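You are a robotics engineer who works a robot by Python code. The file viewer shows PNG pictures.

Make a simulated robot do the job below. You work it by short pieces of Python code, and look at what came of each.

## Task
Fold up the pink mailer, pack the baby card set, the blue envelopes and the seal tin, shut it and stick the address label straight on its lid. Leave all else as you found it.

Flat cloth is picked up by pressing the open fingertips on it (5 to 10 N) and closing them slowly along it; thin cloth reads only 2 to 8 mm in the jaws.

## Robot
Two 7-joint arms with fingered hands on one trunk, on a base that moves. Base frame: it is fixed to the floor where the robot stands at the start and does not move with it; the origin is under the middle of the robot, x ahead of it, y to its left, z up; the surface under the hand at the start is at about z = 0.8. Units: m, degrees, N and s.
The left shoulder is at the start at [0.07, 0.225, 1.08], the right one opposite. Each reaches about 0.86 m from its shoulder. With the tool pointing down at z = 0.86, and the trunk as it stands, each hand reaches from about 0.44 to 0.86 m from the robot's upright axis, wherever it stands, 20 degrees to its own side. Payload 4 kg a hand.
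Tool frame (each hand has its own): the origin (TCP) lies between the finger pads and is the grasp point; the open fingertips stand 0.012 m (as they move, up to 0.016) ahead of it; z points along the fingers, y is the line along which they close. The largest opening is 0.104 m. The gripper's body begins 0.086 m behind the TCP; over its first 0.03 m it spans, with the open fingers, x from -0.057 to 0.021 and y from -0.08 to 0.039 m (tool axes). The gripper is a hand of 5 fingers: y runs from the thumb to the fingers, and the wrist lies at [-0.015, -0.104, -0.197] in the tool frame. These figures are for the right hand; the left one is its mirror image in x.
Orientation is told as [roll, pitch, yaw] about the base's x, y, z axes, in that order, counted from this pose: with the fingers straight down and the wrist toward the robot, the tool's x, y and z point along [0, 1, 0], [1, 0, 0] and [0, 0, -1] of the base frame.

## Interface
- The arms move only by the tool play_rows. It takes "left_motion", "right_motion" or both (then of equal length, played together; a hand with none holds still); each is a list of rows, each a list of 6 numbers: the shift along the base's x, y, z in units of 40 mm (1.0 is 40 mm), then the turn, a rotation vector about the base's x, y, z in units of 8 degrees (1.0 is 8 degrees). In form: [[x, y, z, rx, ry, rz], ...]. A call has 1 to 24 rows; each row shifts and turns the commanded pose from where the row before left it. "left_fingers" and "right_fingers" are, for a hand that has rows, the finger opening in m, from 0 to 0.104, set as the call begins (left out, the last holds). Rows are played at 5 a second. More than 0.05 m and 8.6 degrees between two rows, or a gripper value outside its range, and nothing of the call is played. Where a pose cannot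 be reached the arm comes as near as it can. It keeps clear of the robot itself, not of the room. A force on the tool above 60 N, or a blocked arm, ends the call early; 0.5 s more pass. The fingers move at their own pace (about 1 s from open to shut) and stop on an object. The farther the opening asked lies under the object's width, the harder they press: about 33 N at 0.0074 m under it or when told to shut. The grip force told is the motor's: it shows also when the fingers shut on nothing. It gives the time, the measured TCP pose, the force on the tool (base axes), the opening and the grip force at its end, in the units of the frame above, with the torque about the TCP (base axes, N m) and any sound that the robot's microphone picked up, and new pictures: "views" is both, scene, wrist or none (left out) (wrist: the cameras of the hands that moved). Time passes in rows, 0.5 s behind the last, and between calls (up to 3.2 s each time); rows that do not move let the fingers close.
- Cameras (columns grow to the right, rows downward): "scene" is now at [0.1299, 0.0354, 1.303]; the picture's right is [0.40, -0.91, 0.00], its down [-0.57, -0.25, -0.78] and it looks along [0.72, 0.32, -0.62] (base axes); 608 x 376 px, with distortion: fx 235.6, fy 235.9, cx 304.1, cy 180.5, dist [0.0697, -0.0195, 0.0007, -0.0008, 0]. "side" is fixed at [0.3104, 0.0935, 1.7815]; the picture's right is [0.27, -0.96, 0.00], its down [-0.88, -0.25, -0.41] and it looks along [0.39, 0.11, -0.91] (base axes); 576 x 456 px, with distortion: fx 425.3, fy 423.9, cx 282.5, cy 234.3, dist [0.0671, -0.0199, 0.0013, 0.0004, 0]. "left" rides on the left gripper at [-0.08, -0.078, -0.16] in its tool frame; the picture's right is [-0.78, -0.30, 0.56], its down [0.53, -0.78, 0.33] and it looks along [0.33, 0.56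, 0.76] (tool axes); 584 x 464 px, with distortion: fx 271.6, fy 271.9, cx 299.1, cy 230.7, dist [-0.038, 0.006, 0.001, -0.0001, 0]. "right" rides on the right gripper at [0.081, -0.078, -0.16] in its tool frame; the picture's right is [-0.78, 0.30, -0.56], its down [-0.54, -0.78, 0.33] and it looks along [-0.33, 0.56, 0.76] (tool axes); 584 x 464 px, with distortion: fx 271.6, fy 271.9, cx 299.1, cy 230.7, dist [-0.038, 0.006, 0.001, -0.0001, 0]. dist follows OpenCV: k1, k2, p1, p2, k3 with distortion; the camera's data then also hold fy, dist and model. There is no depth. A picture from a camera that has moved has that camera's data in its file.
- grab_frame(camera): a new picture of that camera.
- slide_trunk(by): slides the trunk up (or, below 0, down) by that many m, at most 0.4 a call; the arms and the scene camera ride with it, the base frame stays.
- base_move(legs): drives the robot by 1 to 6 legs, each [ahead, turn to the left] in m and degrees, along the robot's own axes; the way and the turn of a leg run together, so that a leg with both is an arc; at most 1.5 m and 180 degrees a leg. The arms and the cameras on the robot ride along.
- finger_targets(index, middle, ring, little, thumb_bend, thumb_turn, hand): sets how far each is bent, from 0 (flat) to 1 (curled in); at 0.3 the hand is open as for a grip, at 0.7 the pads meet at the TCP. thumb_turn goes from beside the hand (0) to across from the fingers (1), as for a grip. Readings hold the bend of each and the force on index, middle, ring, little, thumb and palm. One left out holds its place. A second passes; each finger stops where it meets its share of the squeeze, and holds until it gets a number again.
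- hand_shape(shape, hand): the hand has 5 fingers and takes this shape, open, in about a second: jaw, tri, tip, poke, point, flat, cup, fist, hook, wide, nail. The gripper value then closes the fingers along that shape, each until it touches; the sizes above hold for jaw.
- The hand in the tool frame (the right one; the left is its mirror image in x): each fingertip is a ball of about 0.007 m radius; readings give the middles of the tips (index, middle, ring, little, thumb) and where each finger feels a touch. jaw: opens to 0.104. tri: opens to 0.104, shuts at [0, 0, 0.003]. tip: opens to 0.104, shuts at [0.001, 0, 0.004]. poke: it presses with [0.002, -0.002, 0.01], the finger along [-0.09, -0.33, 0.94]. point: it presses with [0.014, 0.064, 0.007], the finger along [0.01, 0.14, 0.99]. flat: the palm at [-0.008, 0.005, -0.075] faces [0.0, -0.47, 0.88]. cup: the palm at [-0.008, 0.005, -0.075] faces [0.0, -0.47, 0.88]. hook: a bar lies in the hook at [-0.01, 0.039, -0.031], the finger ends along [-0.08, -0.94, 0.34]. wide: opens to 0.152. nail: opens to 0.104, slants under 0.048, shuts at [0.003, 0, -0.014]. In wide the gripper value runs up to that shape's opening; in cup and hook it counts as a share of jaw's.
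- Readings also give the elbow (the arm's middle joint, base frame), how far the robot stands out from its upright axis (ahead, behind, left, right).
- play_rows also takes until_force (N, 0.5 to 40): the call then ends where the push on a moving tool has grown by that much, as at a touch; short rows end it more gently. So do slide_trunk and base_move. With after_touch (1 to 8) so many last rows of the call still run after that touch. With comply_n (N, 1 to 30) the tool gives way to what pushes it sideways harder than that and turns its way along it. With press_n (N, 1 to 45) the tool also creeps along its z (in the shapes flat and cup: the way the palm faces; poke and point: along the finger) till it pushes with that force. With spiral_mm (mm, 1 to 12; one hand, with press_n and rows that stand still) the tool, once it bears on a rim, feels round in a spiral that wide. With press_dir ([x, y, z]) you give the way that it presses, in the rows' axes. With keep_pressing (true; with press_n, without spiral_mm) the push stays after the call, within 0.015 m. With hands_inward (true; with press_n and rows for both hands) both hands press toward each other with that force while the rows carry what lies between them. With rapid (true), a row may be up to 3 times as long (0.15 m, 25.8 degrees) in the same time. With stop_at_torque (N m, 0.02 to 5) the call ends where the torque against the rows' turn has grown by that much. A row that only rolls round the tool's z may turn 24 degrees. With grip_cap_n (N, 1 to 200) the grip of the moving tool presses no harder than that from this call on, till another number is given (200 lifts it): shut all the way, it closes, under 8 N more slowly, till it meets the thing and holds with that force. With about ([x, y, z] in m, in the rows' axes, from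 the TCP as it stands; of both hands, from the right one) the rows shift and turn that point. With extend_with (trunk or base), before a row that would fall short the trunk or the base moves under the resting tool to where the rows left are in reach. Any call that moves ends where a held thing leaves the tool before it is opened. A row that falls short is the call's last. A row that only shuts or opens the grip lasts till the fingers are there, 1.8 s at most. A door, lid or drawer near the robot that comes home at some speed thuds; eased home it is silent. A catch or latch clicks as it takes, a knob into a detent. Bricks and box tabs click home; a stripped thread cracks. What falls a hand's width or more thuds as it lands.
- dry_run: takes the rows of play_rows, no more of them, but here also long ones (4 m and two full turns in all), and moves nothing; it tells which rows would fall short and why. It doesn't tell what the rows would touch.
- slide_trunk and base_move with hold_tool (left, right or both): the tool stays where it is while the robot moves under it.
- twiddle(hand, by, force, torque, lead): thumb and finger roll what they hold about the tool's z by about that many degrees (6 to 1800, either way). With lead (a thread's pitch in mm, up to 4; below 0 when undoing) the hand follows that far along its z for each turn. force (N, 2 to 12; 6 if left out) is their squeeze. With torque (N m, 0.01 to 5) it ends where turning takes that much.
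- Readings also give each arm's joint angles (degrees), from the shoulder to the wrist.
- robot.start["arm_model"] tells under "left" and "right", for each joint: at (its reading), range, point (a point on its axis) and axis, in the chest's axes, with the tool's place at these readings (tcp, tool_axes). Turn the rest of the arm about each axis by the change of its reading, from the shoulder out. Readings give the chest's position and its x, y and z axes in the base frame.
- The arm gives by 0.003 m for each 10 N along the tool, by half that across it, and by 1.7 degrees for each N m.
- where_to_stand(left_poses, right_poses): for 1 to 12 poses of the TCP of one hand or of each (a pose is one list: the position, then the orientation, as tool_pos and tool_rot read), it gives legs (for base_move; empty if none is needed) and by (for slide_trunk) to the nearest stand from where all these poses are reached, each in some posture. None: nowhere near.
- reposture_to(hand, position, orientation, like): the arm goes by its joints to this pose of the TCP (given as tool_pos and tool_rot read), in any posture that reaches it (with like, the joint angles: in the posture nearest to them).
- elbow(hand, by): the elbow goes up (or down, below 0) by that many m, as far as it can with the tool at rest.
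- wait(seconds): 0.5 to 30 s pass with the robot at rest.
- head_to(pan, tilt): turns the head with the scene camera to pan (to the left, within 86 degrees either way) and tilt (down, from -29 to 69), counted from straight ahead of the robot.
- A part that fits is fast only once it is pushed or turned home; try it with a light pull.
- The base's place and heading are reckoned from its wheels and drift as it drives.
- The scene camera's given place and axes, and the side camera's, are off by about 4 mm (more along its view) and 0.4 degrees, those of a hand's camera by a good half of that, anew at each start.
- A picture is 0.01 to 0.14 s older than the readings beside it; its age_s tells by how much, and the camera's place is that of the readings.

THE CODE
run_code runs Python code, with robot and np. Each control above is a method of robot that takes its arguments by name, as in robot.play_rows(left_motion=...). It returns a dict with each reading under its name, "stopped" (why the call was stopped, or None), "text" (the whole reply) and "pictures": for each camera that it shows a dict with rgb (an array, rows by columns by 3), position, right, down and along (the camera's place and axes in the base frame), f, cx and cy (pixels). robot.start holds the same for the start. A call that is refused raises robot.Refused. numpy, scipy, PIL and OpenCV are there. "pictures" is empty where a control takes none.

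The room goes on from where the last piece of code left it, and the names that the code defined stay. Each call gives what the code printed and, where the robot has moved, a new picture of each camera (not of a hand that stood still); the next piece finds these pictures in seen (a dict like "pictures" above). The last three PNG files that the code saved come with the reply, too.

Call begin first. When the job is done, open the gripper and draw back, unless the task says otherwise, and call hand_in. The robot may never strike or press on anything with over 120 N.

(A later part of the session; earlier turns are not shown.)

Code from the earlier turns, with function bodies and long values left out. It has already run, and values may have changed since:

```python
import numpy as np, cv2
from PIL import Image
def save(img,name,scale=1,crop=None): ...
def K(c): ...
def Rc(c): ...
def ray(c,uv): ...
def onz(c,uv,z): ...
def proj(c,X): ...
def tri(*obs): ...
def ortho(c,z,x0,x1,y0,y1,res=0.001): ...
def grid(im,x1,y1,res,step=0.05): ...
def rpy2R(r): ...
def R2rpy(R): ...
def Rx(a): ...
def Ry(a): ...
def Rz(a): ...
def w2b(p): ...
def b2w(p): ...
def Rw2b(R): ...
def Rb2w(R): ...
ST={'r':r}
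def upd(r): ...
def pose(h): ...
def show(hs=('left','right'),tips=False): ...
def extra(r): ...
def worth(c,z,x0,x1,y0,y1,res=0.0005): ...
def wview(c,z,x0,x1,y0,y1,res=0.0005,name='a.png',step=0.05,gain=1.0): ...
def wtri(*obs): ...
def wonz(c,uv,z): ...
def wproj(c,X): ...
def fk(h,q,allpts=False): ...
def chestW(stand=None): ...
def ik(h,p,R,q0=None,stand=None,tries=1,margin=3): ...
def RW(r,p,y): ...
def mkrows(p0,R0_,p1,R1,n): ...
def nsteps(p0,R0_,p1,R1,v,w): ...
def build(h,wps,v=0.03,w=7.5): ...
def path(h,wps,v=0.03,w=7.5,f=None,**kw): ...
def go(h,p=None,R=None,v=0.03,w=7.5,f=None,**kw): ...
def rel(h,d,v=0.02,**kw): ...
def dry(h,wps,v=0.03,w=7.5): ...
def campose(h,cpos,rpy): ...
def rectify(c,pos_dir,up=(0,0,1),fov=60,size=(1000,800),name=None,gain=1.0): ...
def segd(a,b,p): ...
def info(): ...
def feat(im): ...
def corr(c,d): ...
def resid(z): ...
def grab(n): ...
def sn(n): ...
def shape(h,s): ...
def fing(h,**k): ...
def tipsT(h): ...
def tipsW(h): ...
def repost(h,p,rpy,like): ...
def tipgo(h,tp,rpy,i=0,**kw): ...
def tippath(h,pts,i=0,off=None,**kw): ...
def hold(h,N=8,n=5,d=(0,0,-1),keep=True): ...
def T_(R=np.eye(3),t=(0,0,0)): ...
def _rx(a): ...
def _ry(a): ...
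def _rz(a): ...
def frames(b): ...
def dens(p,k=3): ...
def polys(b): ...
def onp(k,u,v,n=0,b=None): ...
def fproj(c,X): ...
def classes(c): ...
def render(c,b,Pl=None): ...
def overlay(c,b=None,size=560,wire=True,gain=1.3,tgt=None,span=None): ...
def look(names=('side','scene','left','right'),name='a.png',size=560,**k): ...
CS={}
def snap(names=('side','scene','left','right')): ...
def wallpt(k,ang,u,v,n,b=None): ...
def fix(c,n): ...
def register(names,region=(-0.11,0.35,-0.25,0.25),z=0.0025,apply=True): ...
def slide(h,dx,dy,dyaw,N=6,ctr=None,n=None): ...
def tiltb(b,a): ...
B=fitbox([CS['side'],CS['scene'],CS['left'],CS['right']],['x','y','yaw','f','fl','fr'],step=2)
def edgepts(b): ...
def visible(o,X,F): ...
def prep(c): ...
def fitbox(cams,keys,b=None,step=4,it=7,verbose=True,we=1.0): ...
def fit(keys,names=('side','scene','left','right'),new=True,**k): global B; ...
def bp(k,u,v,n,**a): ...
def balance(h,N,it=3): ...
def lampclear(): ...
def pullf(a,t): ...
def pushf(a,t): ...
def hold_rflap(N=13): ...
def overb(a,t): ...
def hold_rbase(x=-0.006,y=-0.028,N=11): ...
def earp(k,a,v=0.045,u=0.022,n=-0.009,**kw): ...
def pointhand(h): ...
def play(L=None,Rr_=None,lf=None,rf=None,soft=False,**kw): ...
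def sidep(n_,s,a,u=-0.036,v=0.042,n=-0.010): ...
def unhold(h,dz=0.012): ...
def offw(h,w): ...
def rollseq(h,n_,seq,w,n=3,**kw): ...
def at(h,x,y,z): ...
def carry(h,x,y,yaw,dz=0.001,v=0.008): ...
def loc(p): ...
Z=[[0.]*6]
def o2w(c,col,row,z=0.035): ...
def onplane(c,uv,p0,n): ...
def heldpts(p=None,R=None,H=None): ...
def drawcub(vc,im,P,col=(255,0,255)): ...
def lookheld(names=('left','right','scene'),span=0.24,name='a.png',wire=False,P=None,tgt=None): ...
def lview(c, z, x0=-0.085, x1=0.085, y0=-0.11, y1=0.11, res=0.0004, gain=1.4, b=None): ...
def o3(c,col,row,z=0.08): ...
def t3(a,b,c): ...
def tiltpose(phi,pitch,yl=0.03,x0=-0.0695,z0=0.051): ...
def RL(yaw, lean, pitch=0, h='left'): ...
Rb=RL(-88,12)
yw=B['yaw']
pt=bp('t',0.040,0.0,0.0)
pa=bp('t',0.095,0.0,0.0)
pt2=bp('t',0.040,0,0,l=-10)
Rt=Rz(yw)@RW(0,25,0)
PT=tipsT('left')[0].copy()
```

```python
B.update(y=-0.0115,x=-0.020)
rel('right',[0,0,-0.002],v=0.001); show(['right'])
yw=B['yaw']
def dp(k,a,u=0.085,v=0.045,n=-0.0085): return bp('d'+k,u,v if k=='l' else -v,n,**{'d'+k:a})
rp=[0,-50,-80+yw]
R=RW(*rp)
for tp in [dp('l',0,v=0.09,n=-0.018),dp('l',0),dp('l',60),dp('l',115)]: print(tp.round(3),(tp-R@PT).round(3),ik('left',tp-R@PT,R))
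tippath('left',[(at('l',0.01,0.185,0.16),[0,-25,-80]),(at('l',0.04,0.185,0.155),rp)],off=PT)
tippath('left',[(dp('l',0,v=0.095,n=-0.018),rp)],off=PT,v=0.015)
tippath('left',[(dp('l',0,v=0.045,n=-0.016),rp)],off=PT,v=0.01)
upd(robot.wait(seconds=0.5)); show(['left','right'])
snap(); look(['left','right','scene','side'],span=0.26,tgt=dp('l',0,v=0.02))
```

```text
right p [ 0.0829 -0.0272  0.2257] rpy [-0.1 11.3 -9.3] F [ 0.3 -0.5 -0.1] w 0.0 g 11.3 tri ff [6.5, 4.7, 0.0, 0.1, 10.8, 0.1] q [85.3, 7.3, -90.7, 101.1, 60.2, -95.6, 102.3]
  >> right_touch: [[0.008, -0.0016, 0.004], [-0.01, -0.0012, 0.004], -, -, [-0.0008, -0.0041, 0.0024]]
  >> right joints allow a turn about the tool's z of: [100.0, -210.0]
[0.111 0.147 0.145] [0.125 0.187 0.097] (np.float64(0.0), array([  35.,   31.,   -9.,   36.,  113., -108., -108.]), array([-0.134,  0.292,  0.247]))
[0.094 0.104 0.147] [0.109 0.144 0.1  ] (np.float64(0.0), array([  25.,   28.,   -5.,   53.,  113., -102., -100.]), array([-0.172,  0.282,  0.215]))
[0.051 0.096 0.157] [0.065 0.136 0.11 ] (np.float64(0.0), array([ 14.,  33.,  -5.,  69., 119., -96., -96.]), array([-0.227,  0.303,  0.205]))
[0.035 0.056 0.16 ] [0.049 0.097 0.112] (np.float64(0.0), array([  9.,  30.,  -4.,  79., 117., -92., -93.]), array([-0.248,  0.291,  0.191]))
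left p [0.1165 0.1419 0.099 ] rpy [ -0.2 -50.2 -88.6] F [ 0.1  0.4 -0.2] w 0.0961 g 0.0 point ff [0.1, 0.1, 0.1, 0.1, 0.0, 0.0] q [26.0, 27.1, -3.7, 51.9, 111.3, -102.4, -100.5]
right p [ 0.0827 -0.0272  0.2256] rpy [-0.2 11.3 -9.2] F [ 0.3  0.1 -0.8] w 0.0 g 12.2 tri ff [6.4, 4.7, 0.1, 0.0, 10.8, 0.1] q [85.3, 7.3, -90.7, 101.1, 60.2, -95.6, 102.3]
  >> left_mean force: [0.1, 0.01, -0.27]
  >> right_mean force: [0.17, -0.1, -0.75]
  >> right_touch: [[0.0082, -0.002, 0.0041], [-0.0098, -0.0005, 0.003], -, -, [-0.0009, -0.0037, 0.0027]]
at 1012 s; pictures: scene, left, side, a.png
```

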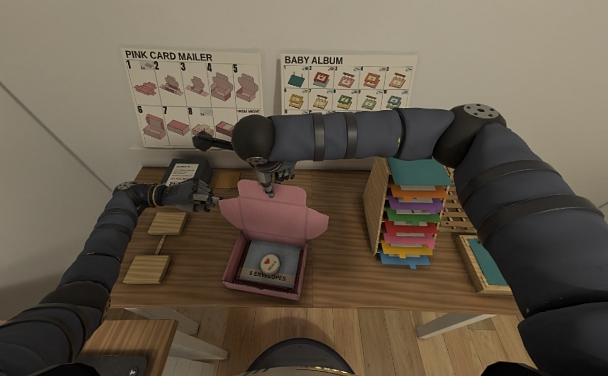

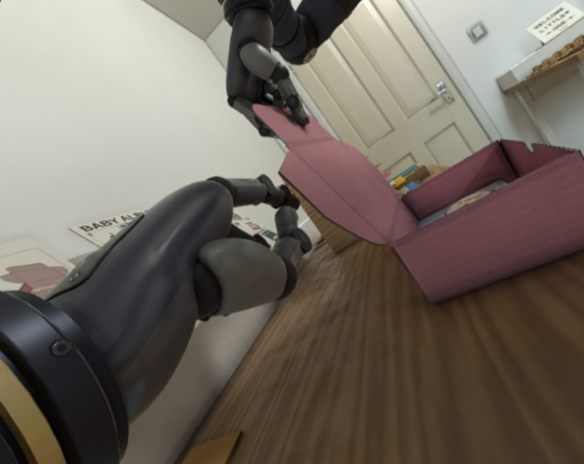

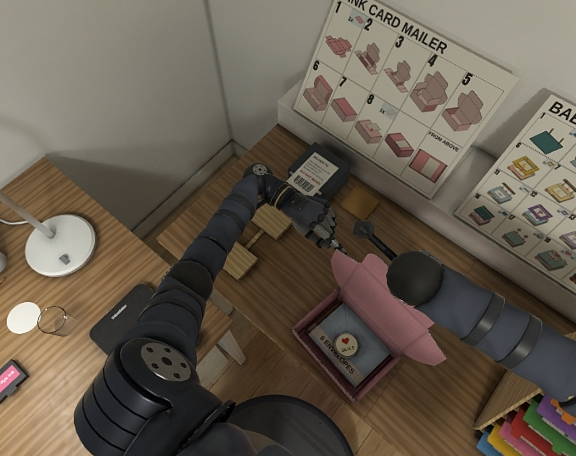

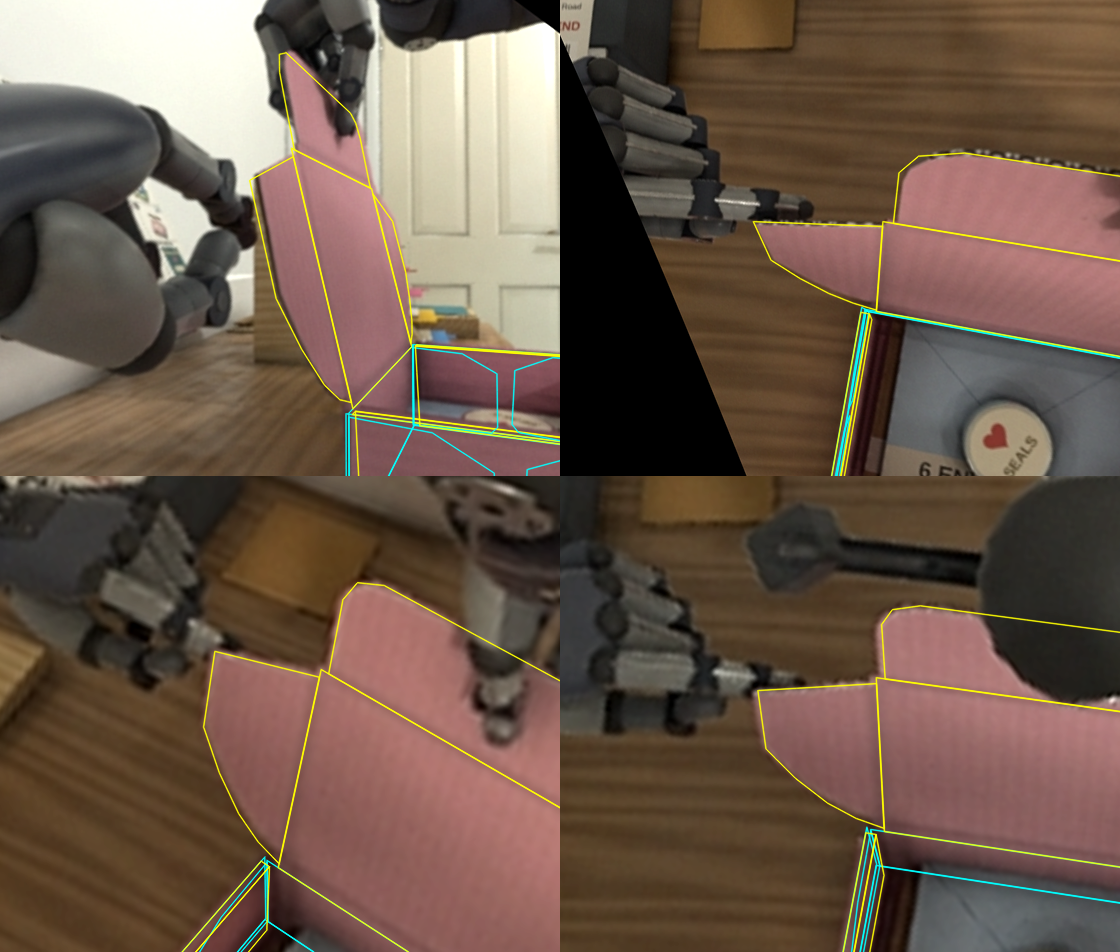

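```python
d=-(bp('t',0.05,0,0)-bp('t',0.0,0,0))/0.05
for i in range(5):
    rel('right',d*0.0012,v=0.0012); upd(robot.wait(seconds=0.5))
    fz=ST['r']['right_mean force'][2]; print(fz)
    if fz>0.8: break
tippath('left',[(dp('l',a),rp,2) for a in (0,12,25,38,50)],off=PT)
upd(robot.wait(seconds=0.5)); show(['left','right']); print(tipsT('left')[0].round(4))
B['dl']=48
fit('x y yaw l t dl',names=('scene','side','left','right'))
look(['left','right','scene','side'],span=0.3,tgt=bp('l',0.07,0.04,0.02))
```

```text
-0.45
-0.55
2.11
left p [0.0688 0.143  0.1075] rpy [  0.2 -49.9 -89.2] F [ 0.8 -0.7 -0.4] w 0.0001 g 0.2 point ff [0.7, 0.0, 0.1, 0.1, 0.0, 0.1] q [15.0, 30.3, -1.1, 67.3, 115.6, -99.5, -96.0]
right p [ 0.0816 -0.0293  0.222 ] rpy [-0.2 11.4 -9.1] F [-0.2 -0.8 -1.2] w 0.0 g 11.7 tri ff [3.6, 6.0, 0.0, 0.0, 9.9, 0.0] q [84.9, 7.5, -91.0, 101.4, 59.8, -95.3, 102.4]
  >> left_mean force: [0.8, -0.16, -0.37]
  >> left_touch: [[-0.0206, 0.0639, -0.0151], -, -, -, -]
  >> right_mean force: [-0.39, -0.09, -0.37]
  >> right_touch: [[0.0068, -0.0033, 0.0027], [-0.0093, 0.0001, 0.0037], -, -, [-0.0009, -0.0032, 0.003]]
[-0.0138  0.0626 -0.0002]
{'x': -0.0371, 'y': -0.0313, 'yaw': 1.9, 'l': -18.7, 't': 0.8, 'dl': 7.8}
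at 1018 s; pictures: scene, right, left, side, a.png
```

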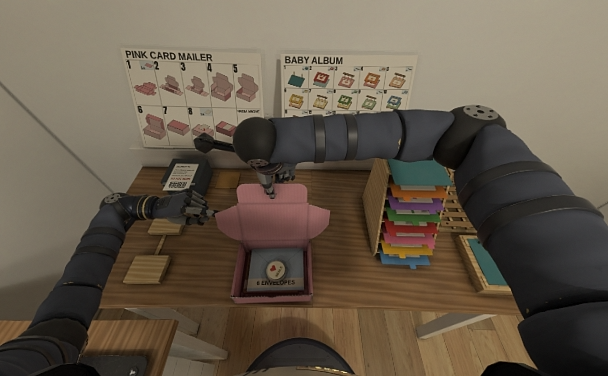

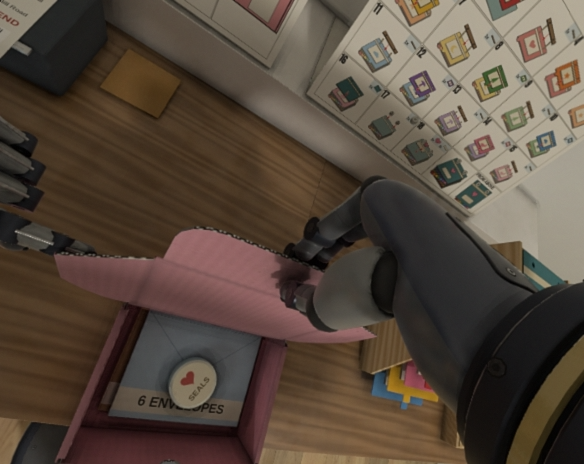

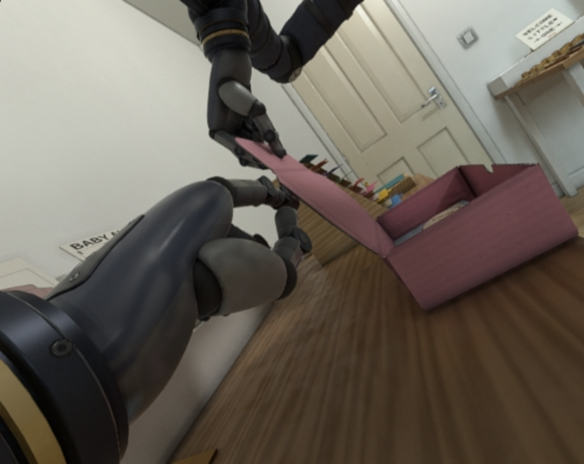

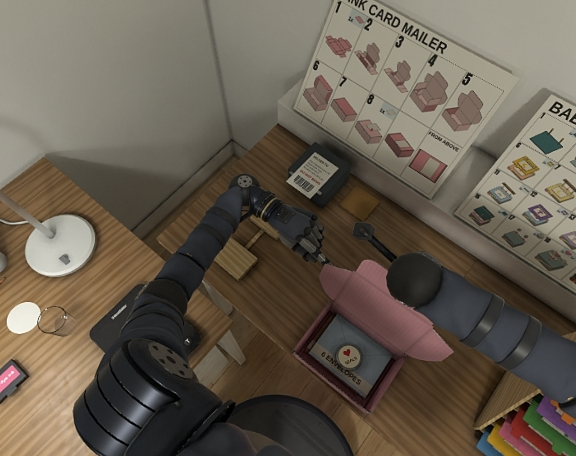

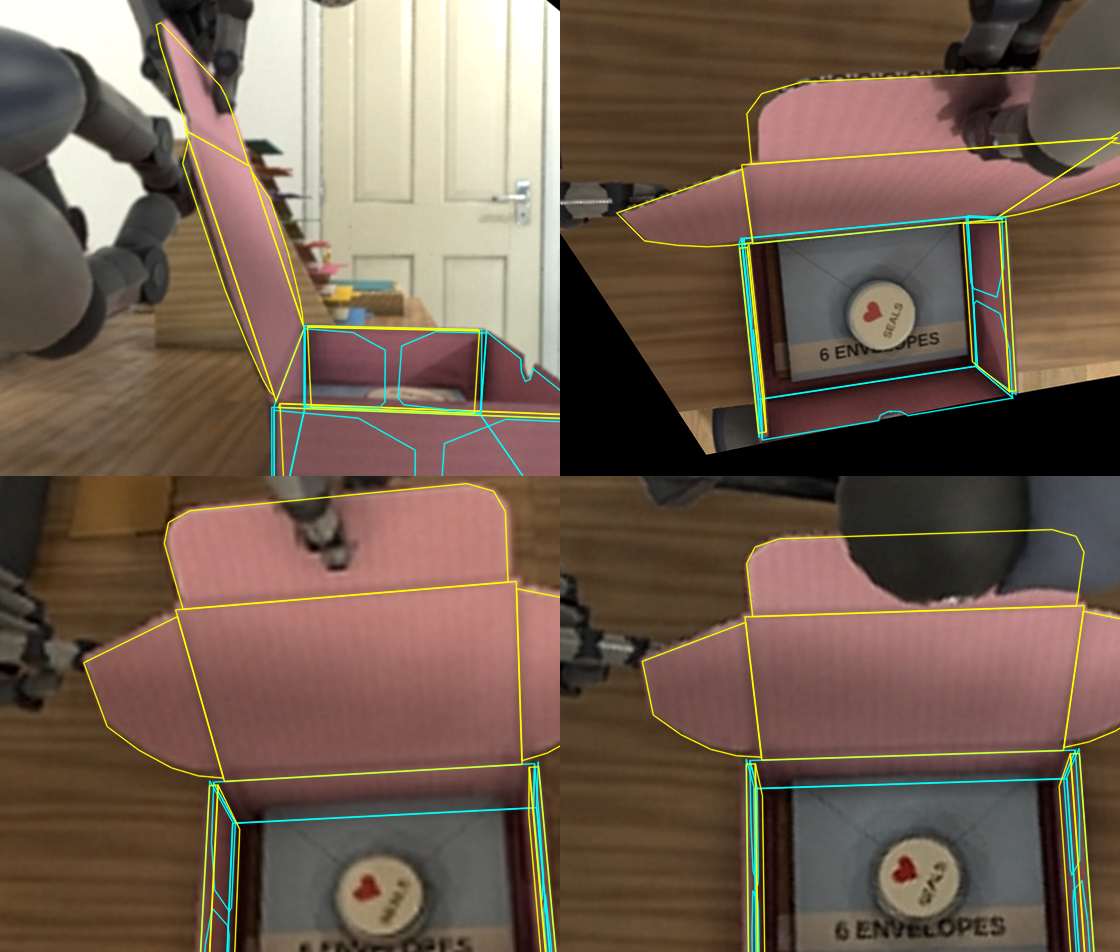

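```python
rel('left',[0.02,0.0,0],v=0.006)
r=play(Rr_=Z*5,rf=0.035,soft=True)
rel('right',-d*0.05,v=0.012)
rel('left',[0.0,0.05,0],v=0.015)
B.update(l=-20,dl=2,t=2)
upd(robot.wait(seconds=0.5))
fit('x y yaw l t dl dr',names=('scene','side','left','right'))
yw=B['yaw']
go('right',[-0.02,-0.08,0.28],[0,0,40])
shape('right','wide')
p=at('r',0.002,-0.008,0)
print(ik('right',[p[0],p[1],0.037],RW(0,-1,85+yw)))
go('right',[p[0]-0.015,p[1]-0.01,0.16],[0,-1,80+yw],f=0.085)
go('right',[p[0],p[1],0.06],[0,-1,85+yw],v=0.015,until_force=2.5)
upd(robot.wait(seconds=0.5)); show(['right'])
fit('x y yaw l',names=('scene','side','left','right'))
look(['left','right','scene','side'],span=0.3,tgt=bp('l',0.03,0.0,0.03))
```

```text
{'x': -0.0355, 'y': -0.0311, 'yaw': 1.1, 'l': -19.9, 't': 2.0, 'dl': -1.2, 'dr': -0.3}
(np.float64(0.0), array([  69.,   23., -112.,  108.,   50.,  -32.,   15.]), array([-0.02 , -0.434,  0.352]))
right p [-0.0343 -0.0388  0.0593] rpy [ 0.1 -1.  85.8] F [-0.5 -0.4 -0.4] w 0.0842 g 0.0 wide ff [0.0, 0.0, 0.1, 0.0, 0.0, 0.1] q [71.6, 23.9, -111.4, 111.2, 51.5, -33.6, 17.1]
  >> left_mean force: [0.01, 0.25, 0.09]
  >> right_mean force: [-0.09, -0.15, -0.44]
{'x': -0.0359, 'y': -0.028, 'yaw': 0.9, 'l': -19.2}
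at 1034 s; pictures: scene, right, left, side, a.png
```

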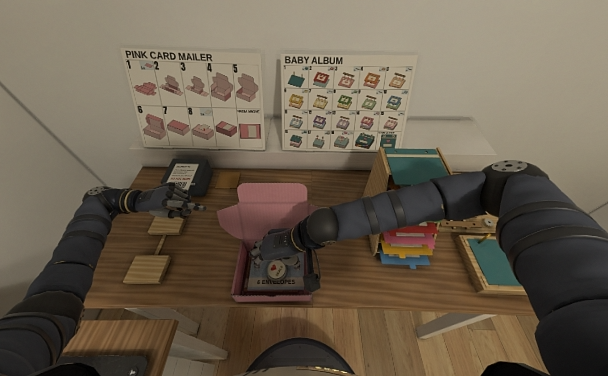

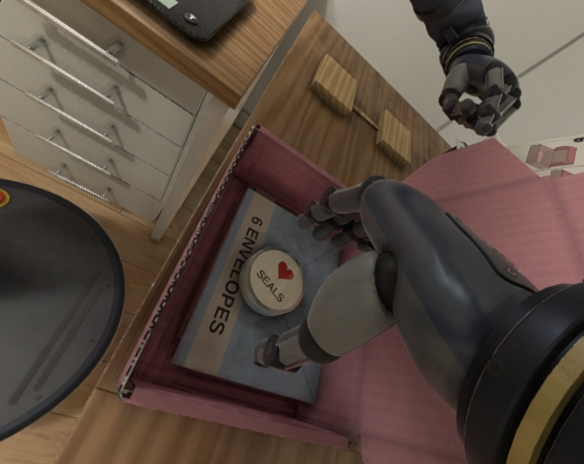

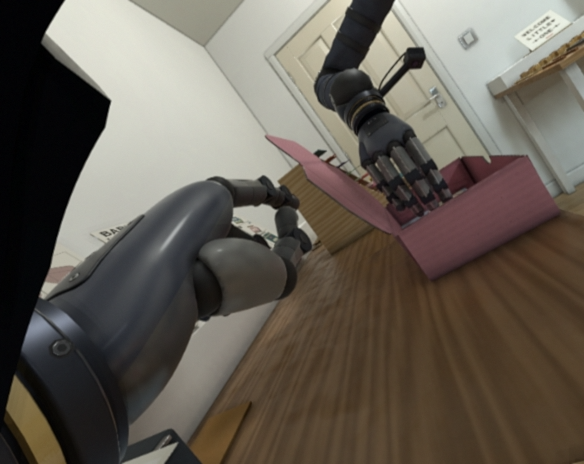

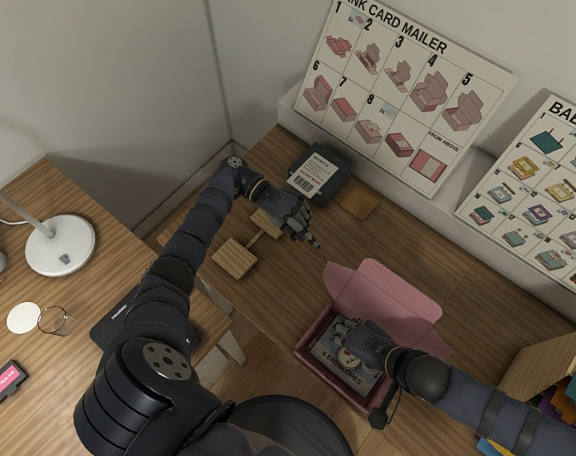

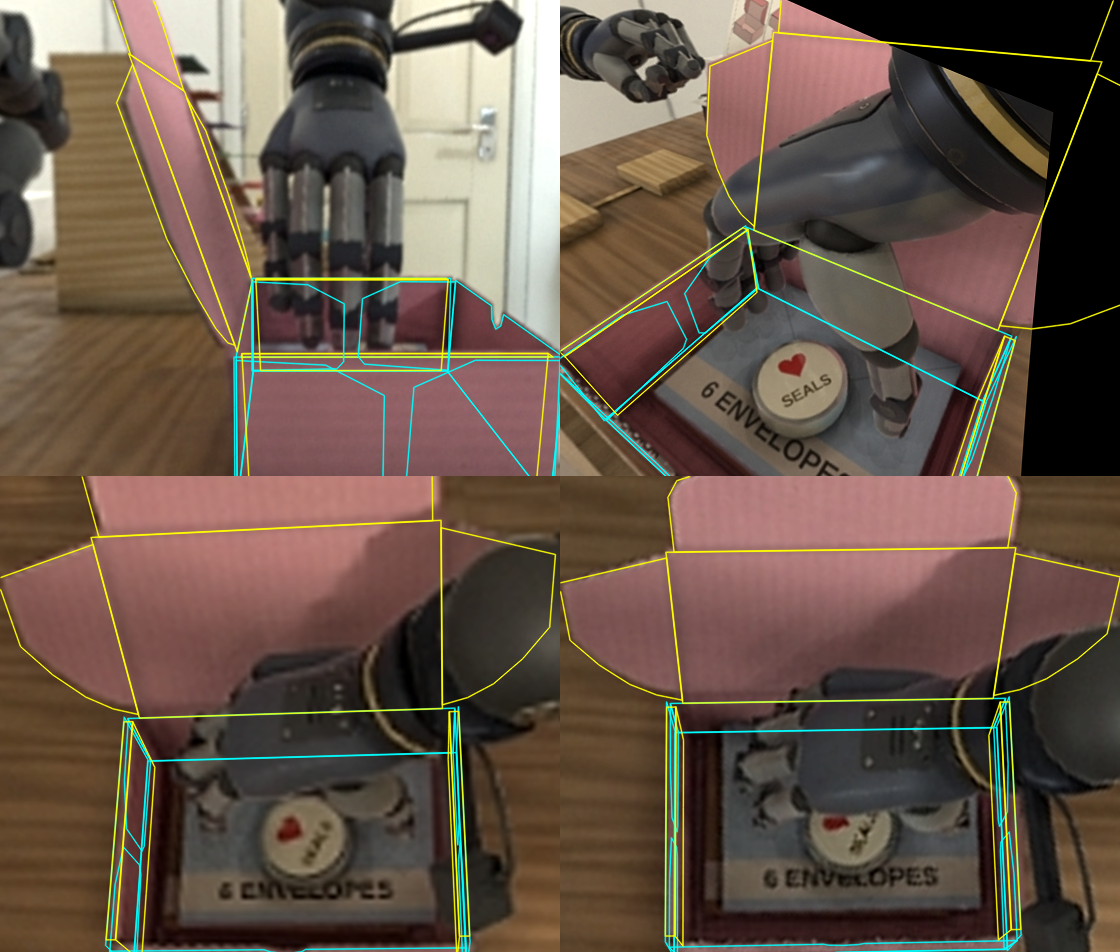

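```python
B.update(x=-0.0357,y=-0.0295,yaw=1.0,l=-19.5,dl=-1)
yw=B['yaw']
rel('right',[0,0.001,-0.035],v=0.003,until_force=3); hold('right',13); balance('right',13)
show(['right'])
def dp(k,a,l=None,u=0.08,v=0.043,n=-0.0085): return bp('d'+k,u,v if k=='l' else -v,n,l=B['l'] if l is None else l,**{'d'+k:a})
rp=[0,-46,-86+yw]
tippath('left',[(dp('l',0,v=0.085,n=-0.018),rp)],off=PT,v=0.015)
tippath('left',[(dp('l',0,n=-0.016),rp)],off=PT,v=0.01)
tippath('left',[(dp('l',a,l),rp,2) for a,l in [(0,-19),(8,-12),(16,-5),(26,0),(38,2),(50,2)]],off=PT)
upd(robot.wait(seconds=0.5)); show(['left','right']); print(tipsT('left')[0].round(4))
B['dl']=48;B['l']=2
fit('x y yaw l dl',names=('scene','side','left','right'))
look(['left','right','scene','side'],span=0.3,tgt=bp('l',0.07,0.04,0.02))
```

```text
bal [0.0, 5.3, 0.0, 0.0, 8.1, 0.0] [ 0.1 -1.2 86.2]
right p [-0.034  -0.0373  0.0345] rpy [ 0.1 -1.2 86.2] F [-1.2 -1.2 12.8] w 0.0836 g 0.0 wide ff [0.0, 5.3, 0.0, 0.0, 8.1, 0.0] q [68.7, 22.8, -112.3, 107.4, 50.0, -31.3, 15.4]
  >> left_mean force: [-0.19, 0.3, -0.11]
  >> right_mean force: [-0.76, 0.25, 10.69]
  >> right_still pressing with: 13
  >> right_touch: [-, [-0.0086, 0.0512, 0.0118], -, -, [0.0039, -0.058, 0.009]]
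  >> right joints allow a turn about the tool's z of: [120.0, -10.0]
left p [0.0111 0.1391 0.1027] rpy [ -0.1 -46.4 -84.9] F [1.1 1.4 0.1] w 0.0963 g 0.0 point ff [1.5, 0.1, 0.1, 0.0, 0.0, 0.0] q [-0.9, 31.5, 5.7, 85.0, 114.8, -92.6, -92.4]
right p [-0.0346 -0.0357  0.0339] rpy [-0.  -0.7 86.2] F [-1.8  1.1 12.1] w 0.0846 g 5.1 wide ff [0.1, 4.4, 0.0, 0.0, 8.5, 0.1] q [69.0, 22.5, -112.4, 107.4, 50.4, -31.8, 15.4]
  >> left_mean force: [1.89, 0.67, -0.52]
  >> left_touch: [[-0.0189, 0.0679, 0.0055], -, -, -, -]
  >> right_mean force: [-0.06, 1.3, 12.68]
  >> right_still pressing with: 13
  >> right_touch: [-, [-0.0094, 0.0494, 0.0121], -, -, [0.0026, -0.0561, 0.0109]]
[-0.0144  0.0633  0.    ]
{'x': -0.0366, 'y': -0.0293, 'yaw': 0.7, 'l': 7.0, 'dl': 37.8}
at 1045 s; pictures: scene, right, left, side, a.png
```

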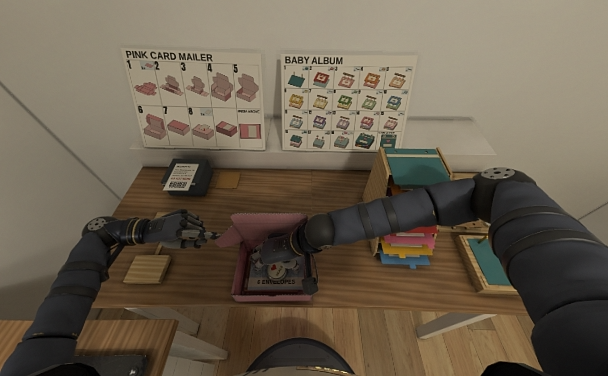

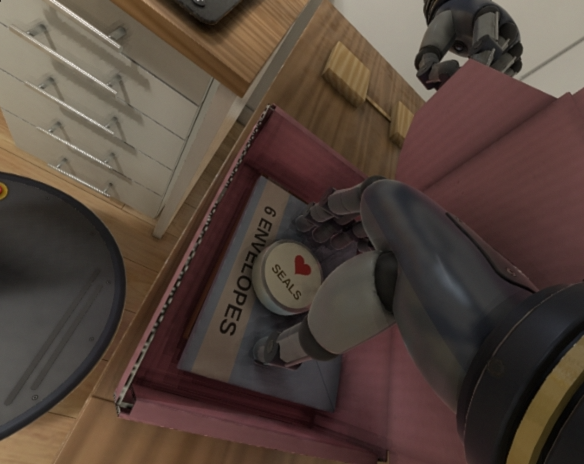

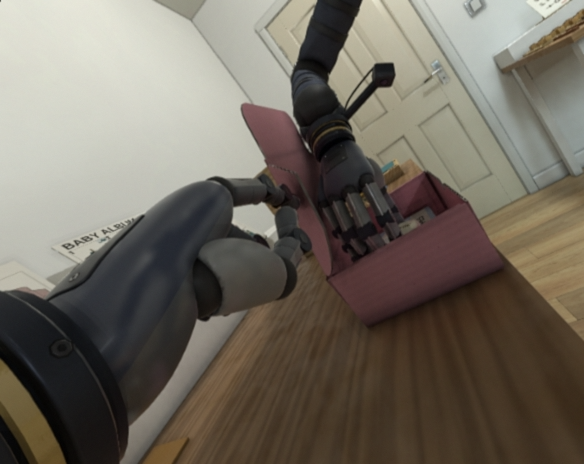

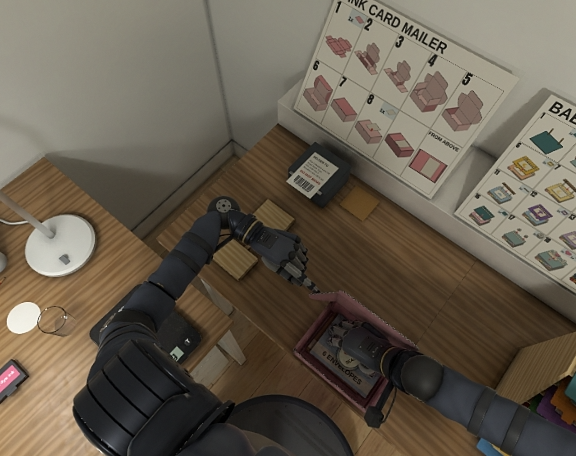

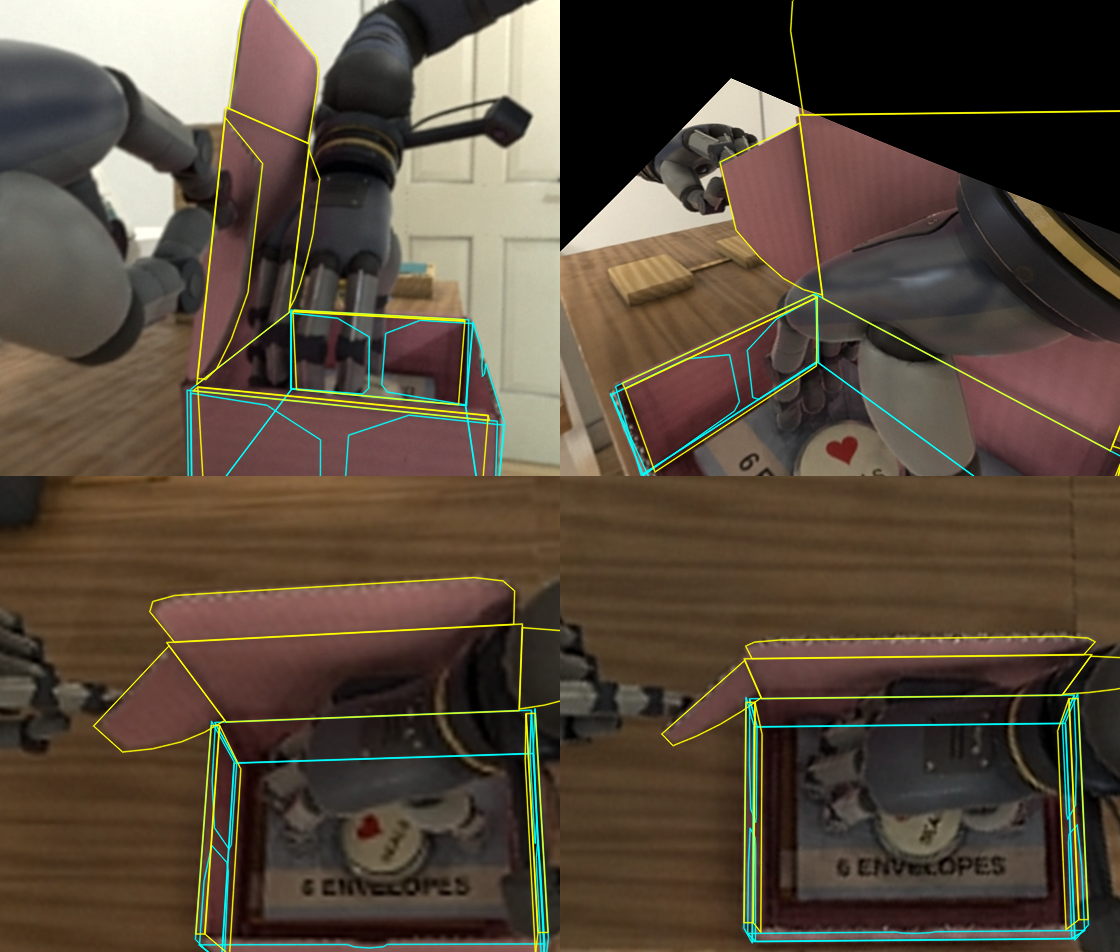

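```python
print('tip in flap frame',(np.linalg.inv(frames(B)['dl'])@np.r_[tipsW('left')[0],1])[:3].round(4))
tippath('left',[(dp('l',a,l,v=0.042),rp,2) for a,l in [(50,7),(62,7),(74,5),(86,2)]],off=PT)
upd(robot.wait(seconds=0.5)); show(['left','right']); print(tipsT('left')[0].round(4))
B['dl']=84;B['l']=0
fit('x y yaw l dl',names=('scene','side','left','right'))
print('tip in flap frame',(np.linalg.inv(frames(B)['dl'])@np.r_[tipsW('left')[0],1])[:3].round(4))
look(['left','right','scene','side'],span=0.3,tgt=bp('l',0.07,0.04,0.02))
```

```text
tip in flap frame [ 0.0848  0.0392 -0.0086]
left p [-0.0071  0.1134  0.0985] rpy [  0.1 -45.9 -85. ] F [1.  1.1 0.5] w 0.0 g 0.0 point ff [0.8, 0.0, 0.0, 0.0, 0.0, 0.1] q [-4.9, 30.6, 4.8, 90.8, 113.8, -88.9, -91.6]
right p [-0.0348 -0.0359  0.0339] rpy [ 0.1 -1.  86.3] F [ 0.1  0.4 12.9] w 0.0831 g 0.4 wide ff [0.1, 3.2, 0.1, 0.0, 9.8, 0.1] q [68.8, 22.6, -112.3, 107.4, 50.2, -31.6, 15.4]
  >> left_mean force: [0.71, 0.92, 0.12]
  >> left_touch: [[-0.0195, 0.0694, 0.0054], -, -, -, -]
  >> right_mean force: [0.02, 0.83, 12.71]
  >> right_still pressing with: 13
  >> right_touch: [-, [-0.0089, 0.0495, 0.0123], -, -, [0.0031, -0.0558, 0.0105]]
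[-0.0144  0.0633  0.    ]
{'x': -0.0376, 'y': -0.0282, 'yaw': 0.8, 'l': 3.9, 'dl': 88.8}
tip in flap frame [ 0.0803  0.0396 -0.0083]
at 1047 s; pictures: scene, left, side, a.png
```

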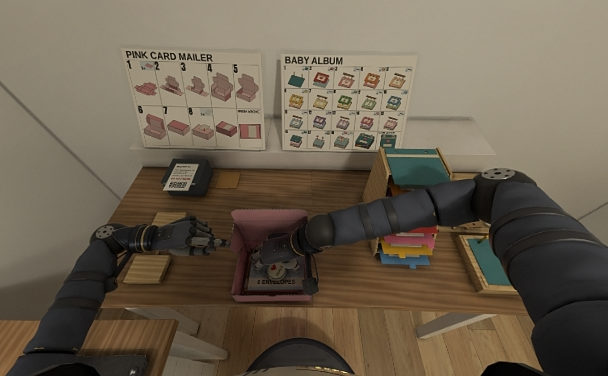

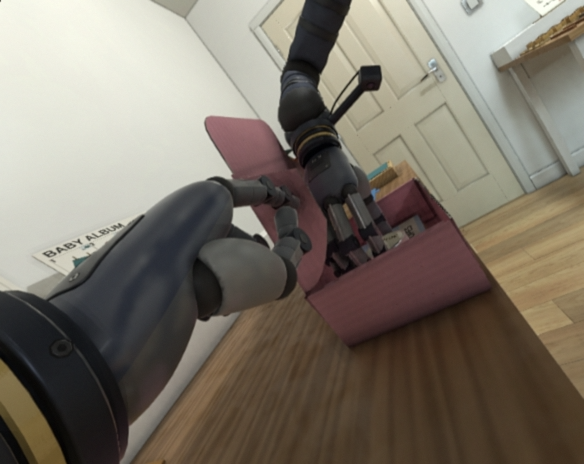

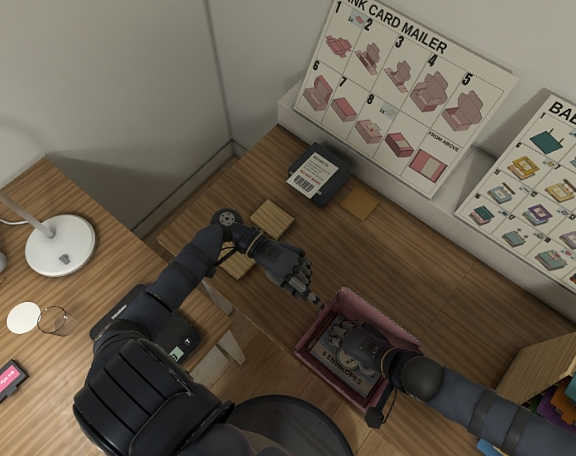

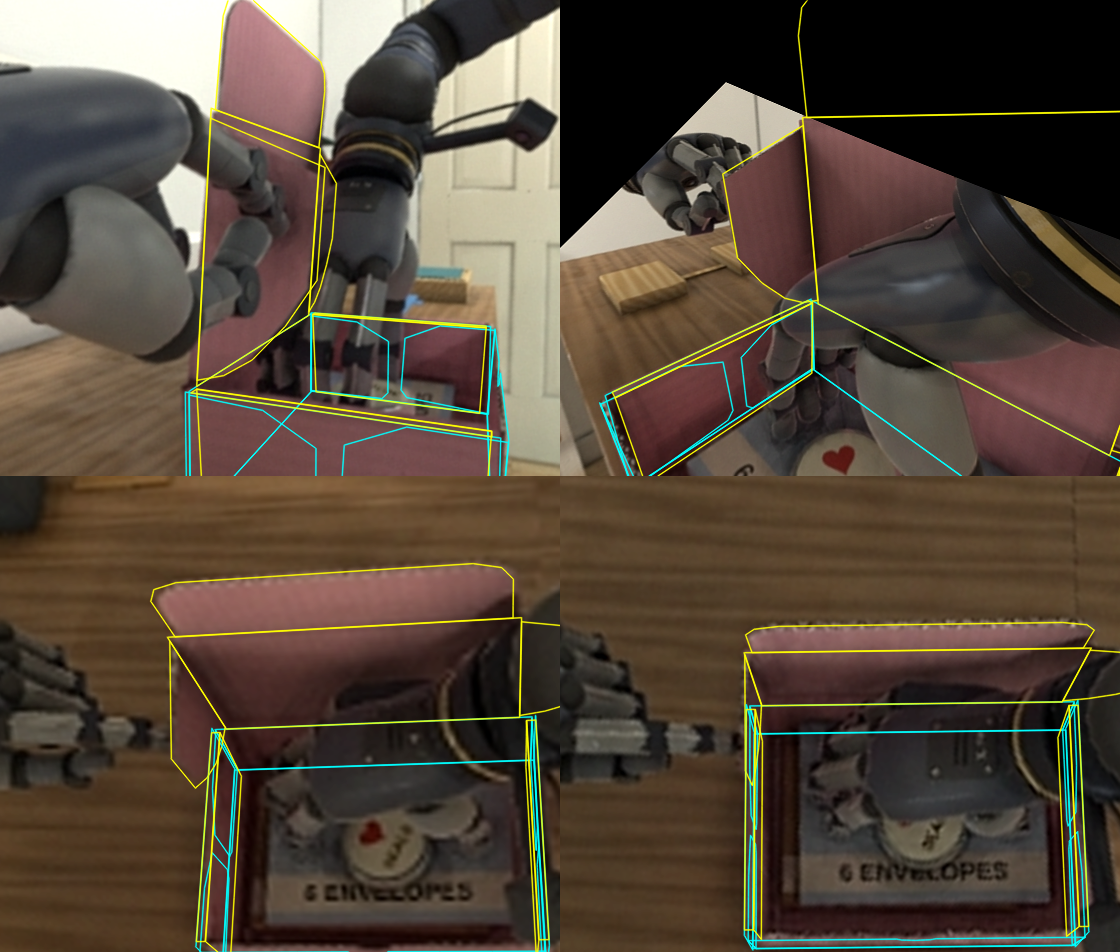

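```python
tippath('left',[(dp('l',a,l,v=0.041),rp,2) for a,l in [(96,2),(106,1),(115,0)]],off=PT)
upd(robot.wait(seconds=0.5)); show(['left','right'])
B['dl']=116;B['l']=0
fit('l dl',names=('scene','side','left','right'))
print('tip in flap frame',(np.linalg.inv(frames(B)['dl'])@np.r_[tipsW('left')[0],1])[:3].round(4))
look(['left','right','scene','side'],span=0.3,tgt=bp('l',0.07,0.04,0.02))
upd(robot.wait(seconds=4.5))
tippath('left',[(dp('l',a,l,v=0.041),rp,3) for a,l in [(100,0),(80,0)]],off=PT)
rel('left',[0,0.04,0],v=0.012)
upd(robot.wait(seconds=1.0))
B['dl']=88;B['l']=-10
fit('x y yaw l dl',names=('scene','side','left','right'))
look(['left','right','scene','side'],span=0.3,tgt=bp('l',0.07,0.04,0.02),name='b.png')
```

```text
left p [-0.0012  0.0936  0.1027] rpy [  0.1 -46.2 -85.2] F [ 0.2  1.5 -0.1] w 0.096 g 0.0 point ff [0.9, 0.1, 0.0, 0.1, 0.1, 0.0] q [-3.9, 29.1, 3.0, 92.5, 112.4, -87.2, -89.9]
right p [-0.0348 -0.036   0.0338] rpy [ 0.  -1.  86.3] F [-0.2 -0.1 12.7] w 0.083 g 0.3 wide ff [0.0, 3.3, 0.0, 0.1, 9.4, 0.1] q [68.9, 22.6, -112.3, 107.4, 50.2, -31.6, 15.4]
  >> left_mean force: [0.27, 0.88, 0.21]
  >> left_touch: [[-0.01, 0.0669, 0.006], -, -, -, -]
  >> right_mean force: [0.26, 0.63, 12.72]
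  >> right_still pressing with: 13
  >> right_touch: [-, [-0.0087, 0.0493, 0.0126], -, -, [0.0023, -0.056, 0.0092]]
{'l': -4.8, 'dl': 111.2}
tip in flap frame [ 0.0757  0.0451 -0.0087]
{'x': -0.0376, 'y': -0.0282, 'yaw': 0.8, 'l': -9.1, 'dl': 85.7}
at 1058 s; pictures: scene, left, side, a.png, b.png
```

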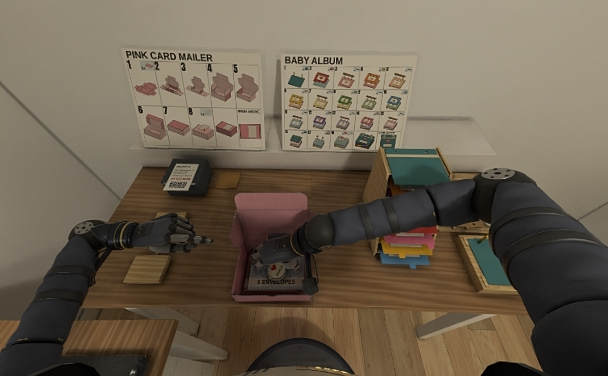

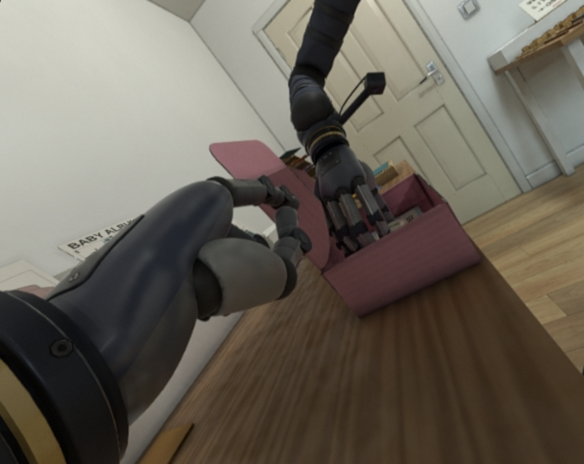

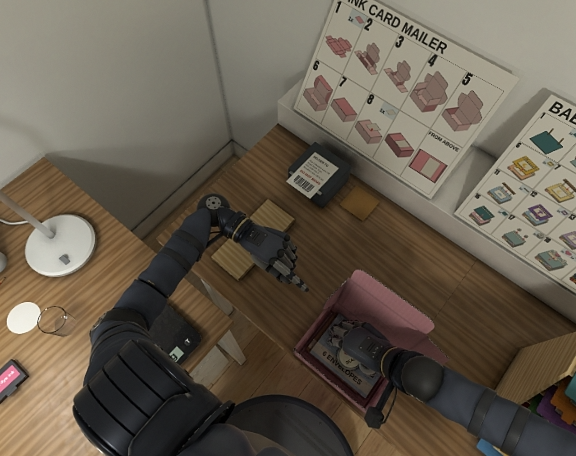

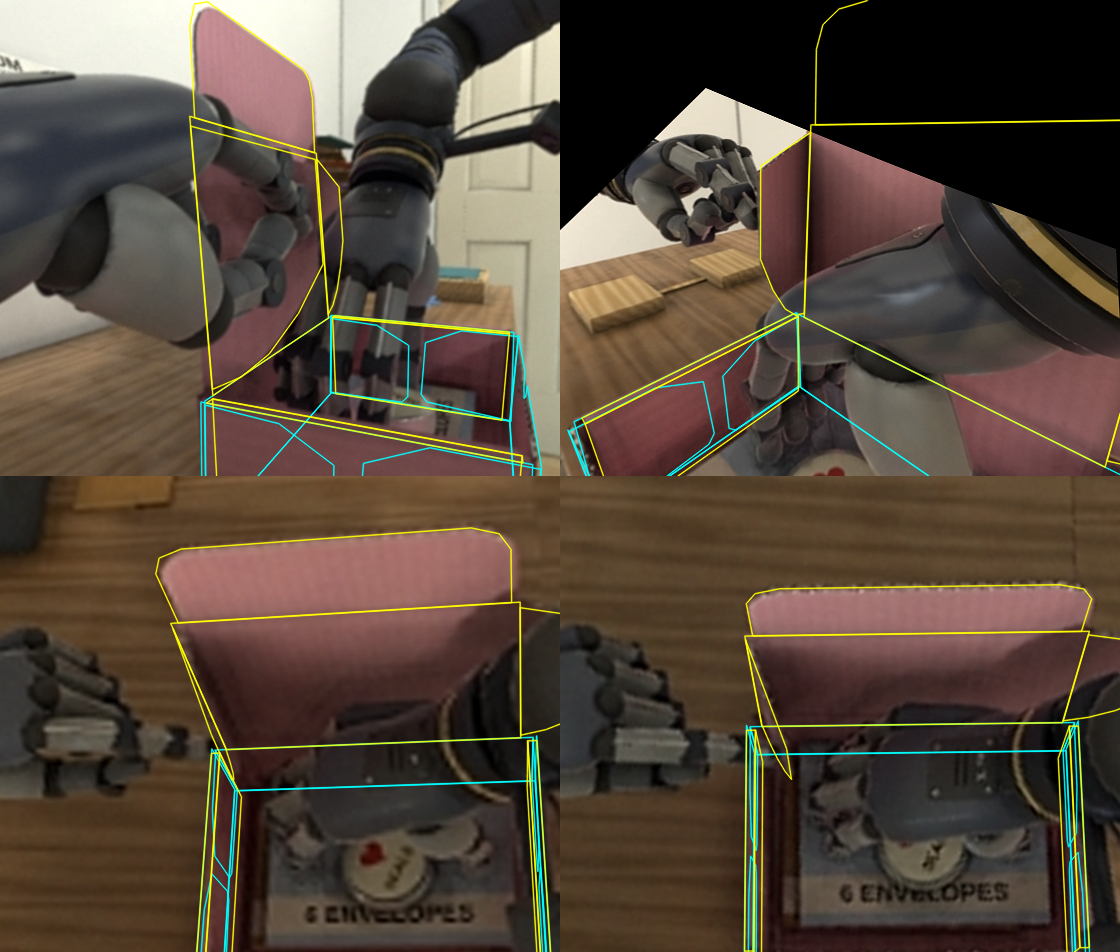

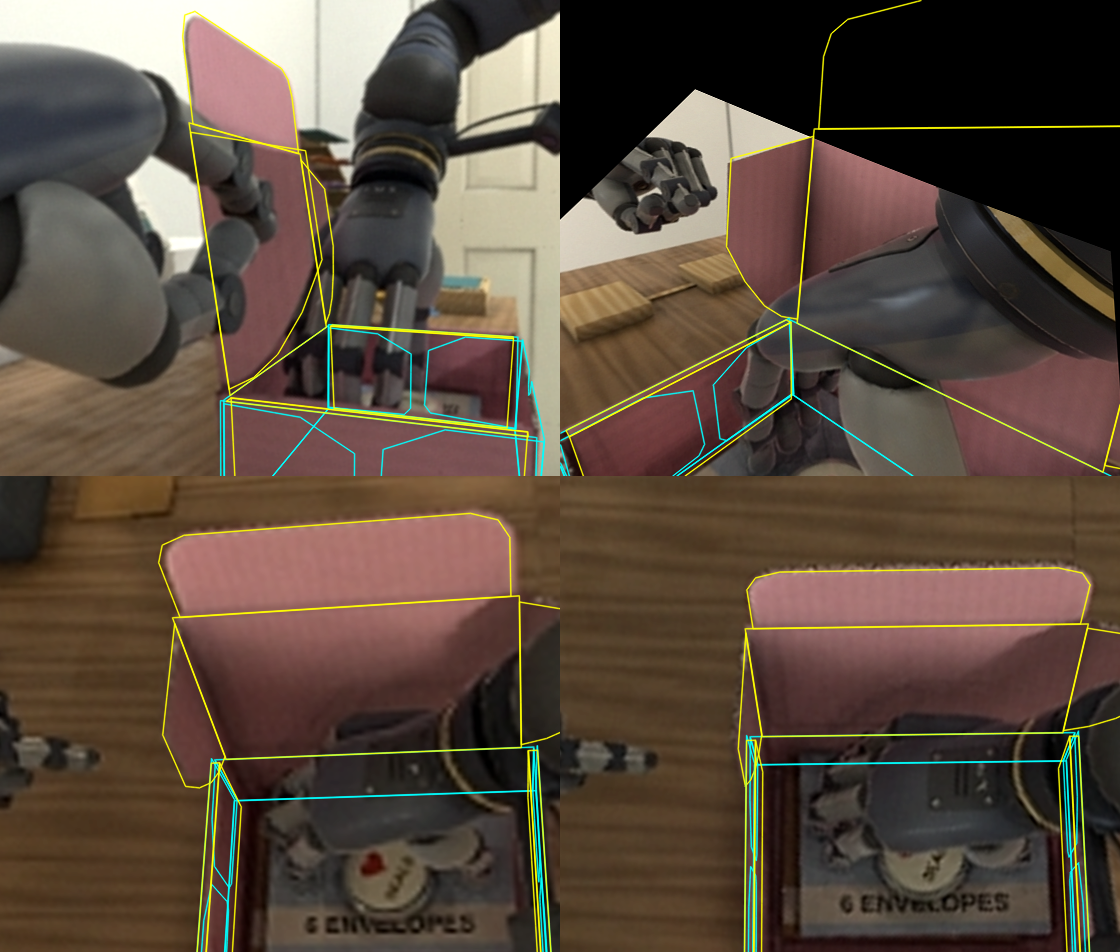

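```python
yw=B['yaw']
unhold('right'); rel('right',[-0.012,0,0.085],v=0.015)
go('right',[-0.075,-0.20,0.13],[0,-25,62],v=0.025)
shape('right','point')
go('left',[-0.06,0.17,0.14],[0,-20,-70],v=0.025)
shape('left','wide')
p=at('l',-0.012,0.003,0)
Rl=[0,-1,-60+yw]
print(ik('left',[p[0],p[1],0.035],RW(*Rl)),ik('left',[p[0]-0.02,p[1],0.12],RW(*Rl)))
go('left',[-0.10,0.10,0.125],[0,-8,-62],f=0.09,v=0.025)
go('left',[p[0]-0.025,p[1],0.11],Rl,v=0.02)
go('left',[p[0],p[1],0.085],Rl,v=0.01,until_force=2.5)
go('left',[p[0],p[1],0.052],Rl,v=0.008,until_force=2.5)
upd(robot.wait(seconds=0.5)); show(['left','right'])
PR=tipsT('right')[0].copy(); print(PR)
fit('x y yaw l dl',names=('scene','side','left','right'))
look(['left','right','scene','side'],span=0.3,tgt=bp('l',0.03,0.0,0.03))
```

```text
(np.float64(0.0), array([-14.,  11., -18., 126.,  29., -78., -36.]), array([-0.37 ,  0.186,  0.148])) (np.float64(0.0), array([ -8.,  15., -21., 140.,  31., -92., -23.]), array([-0.34 ,  0.204,  0.148]))
left p [-0.0491 -0.0259  0.0503] rpy [  0.3  -1.1 -59.3] F [-0.8  0.6 -0.5] w 0.0892 g 0.0 wide ff [0.1, 0.0, 0.0, 0.0, 0.0, 0.2] q [-8.9, 21.6, -25.5, 127.8, 31.5, -74.2, -24.3]
right p [-0.077  -0.198   0.1289] rpy [  0.2 -24.9  62. ] F [ 0.2 -0.1  0.7] w 0.096 g 0.3 point ff [0.0, 0.0, 0.0, 0.1, 0.0, 0.0] q [31.5, 73.9, -83.1, 138.4, -2.9, -13.4, 47.9]
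  >> left_mean force: [-0.29, -0.01, -0.03]
  >> right_mean force: [-0.32, -0.11, 0.36]
[0.0141 0.0634 0.0002]
{'x': -0.0363, 'y': -0.0316, 'yaw': 1.0, 'l': -8.9, 'dl': 103.8}
at 1077 s; pictures: scene, right, left, side, a.png
```

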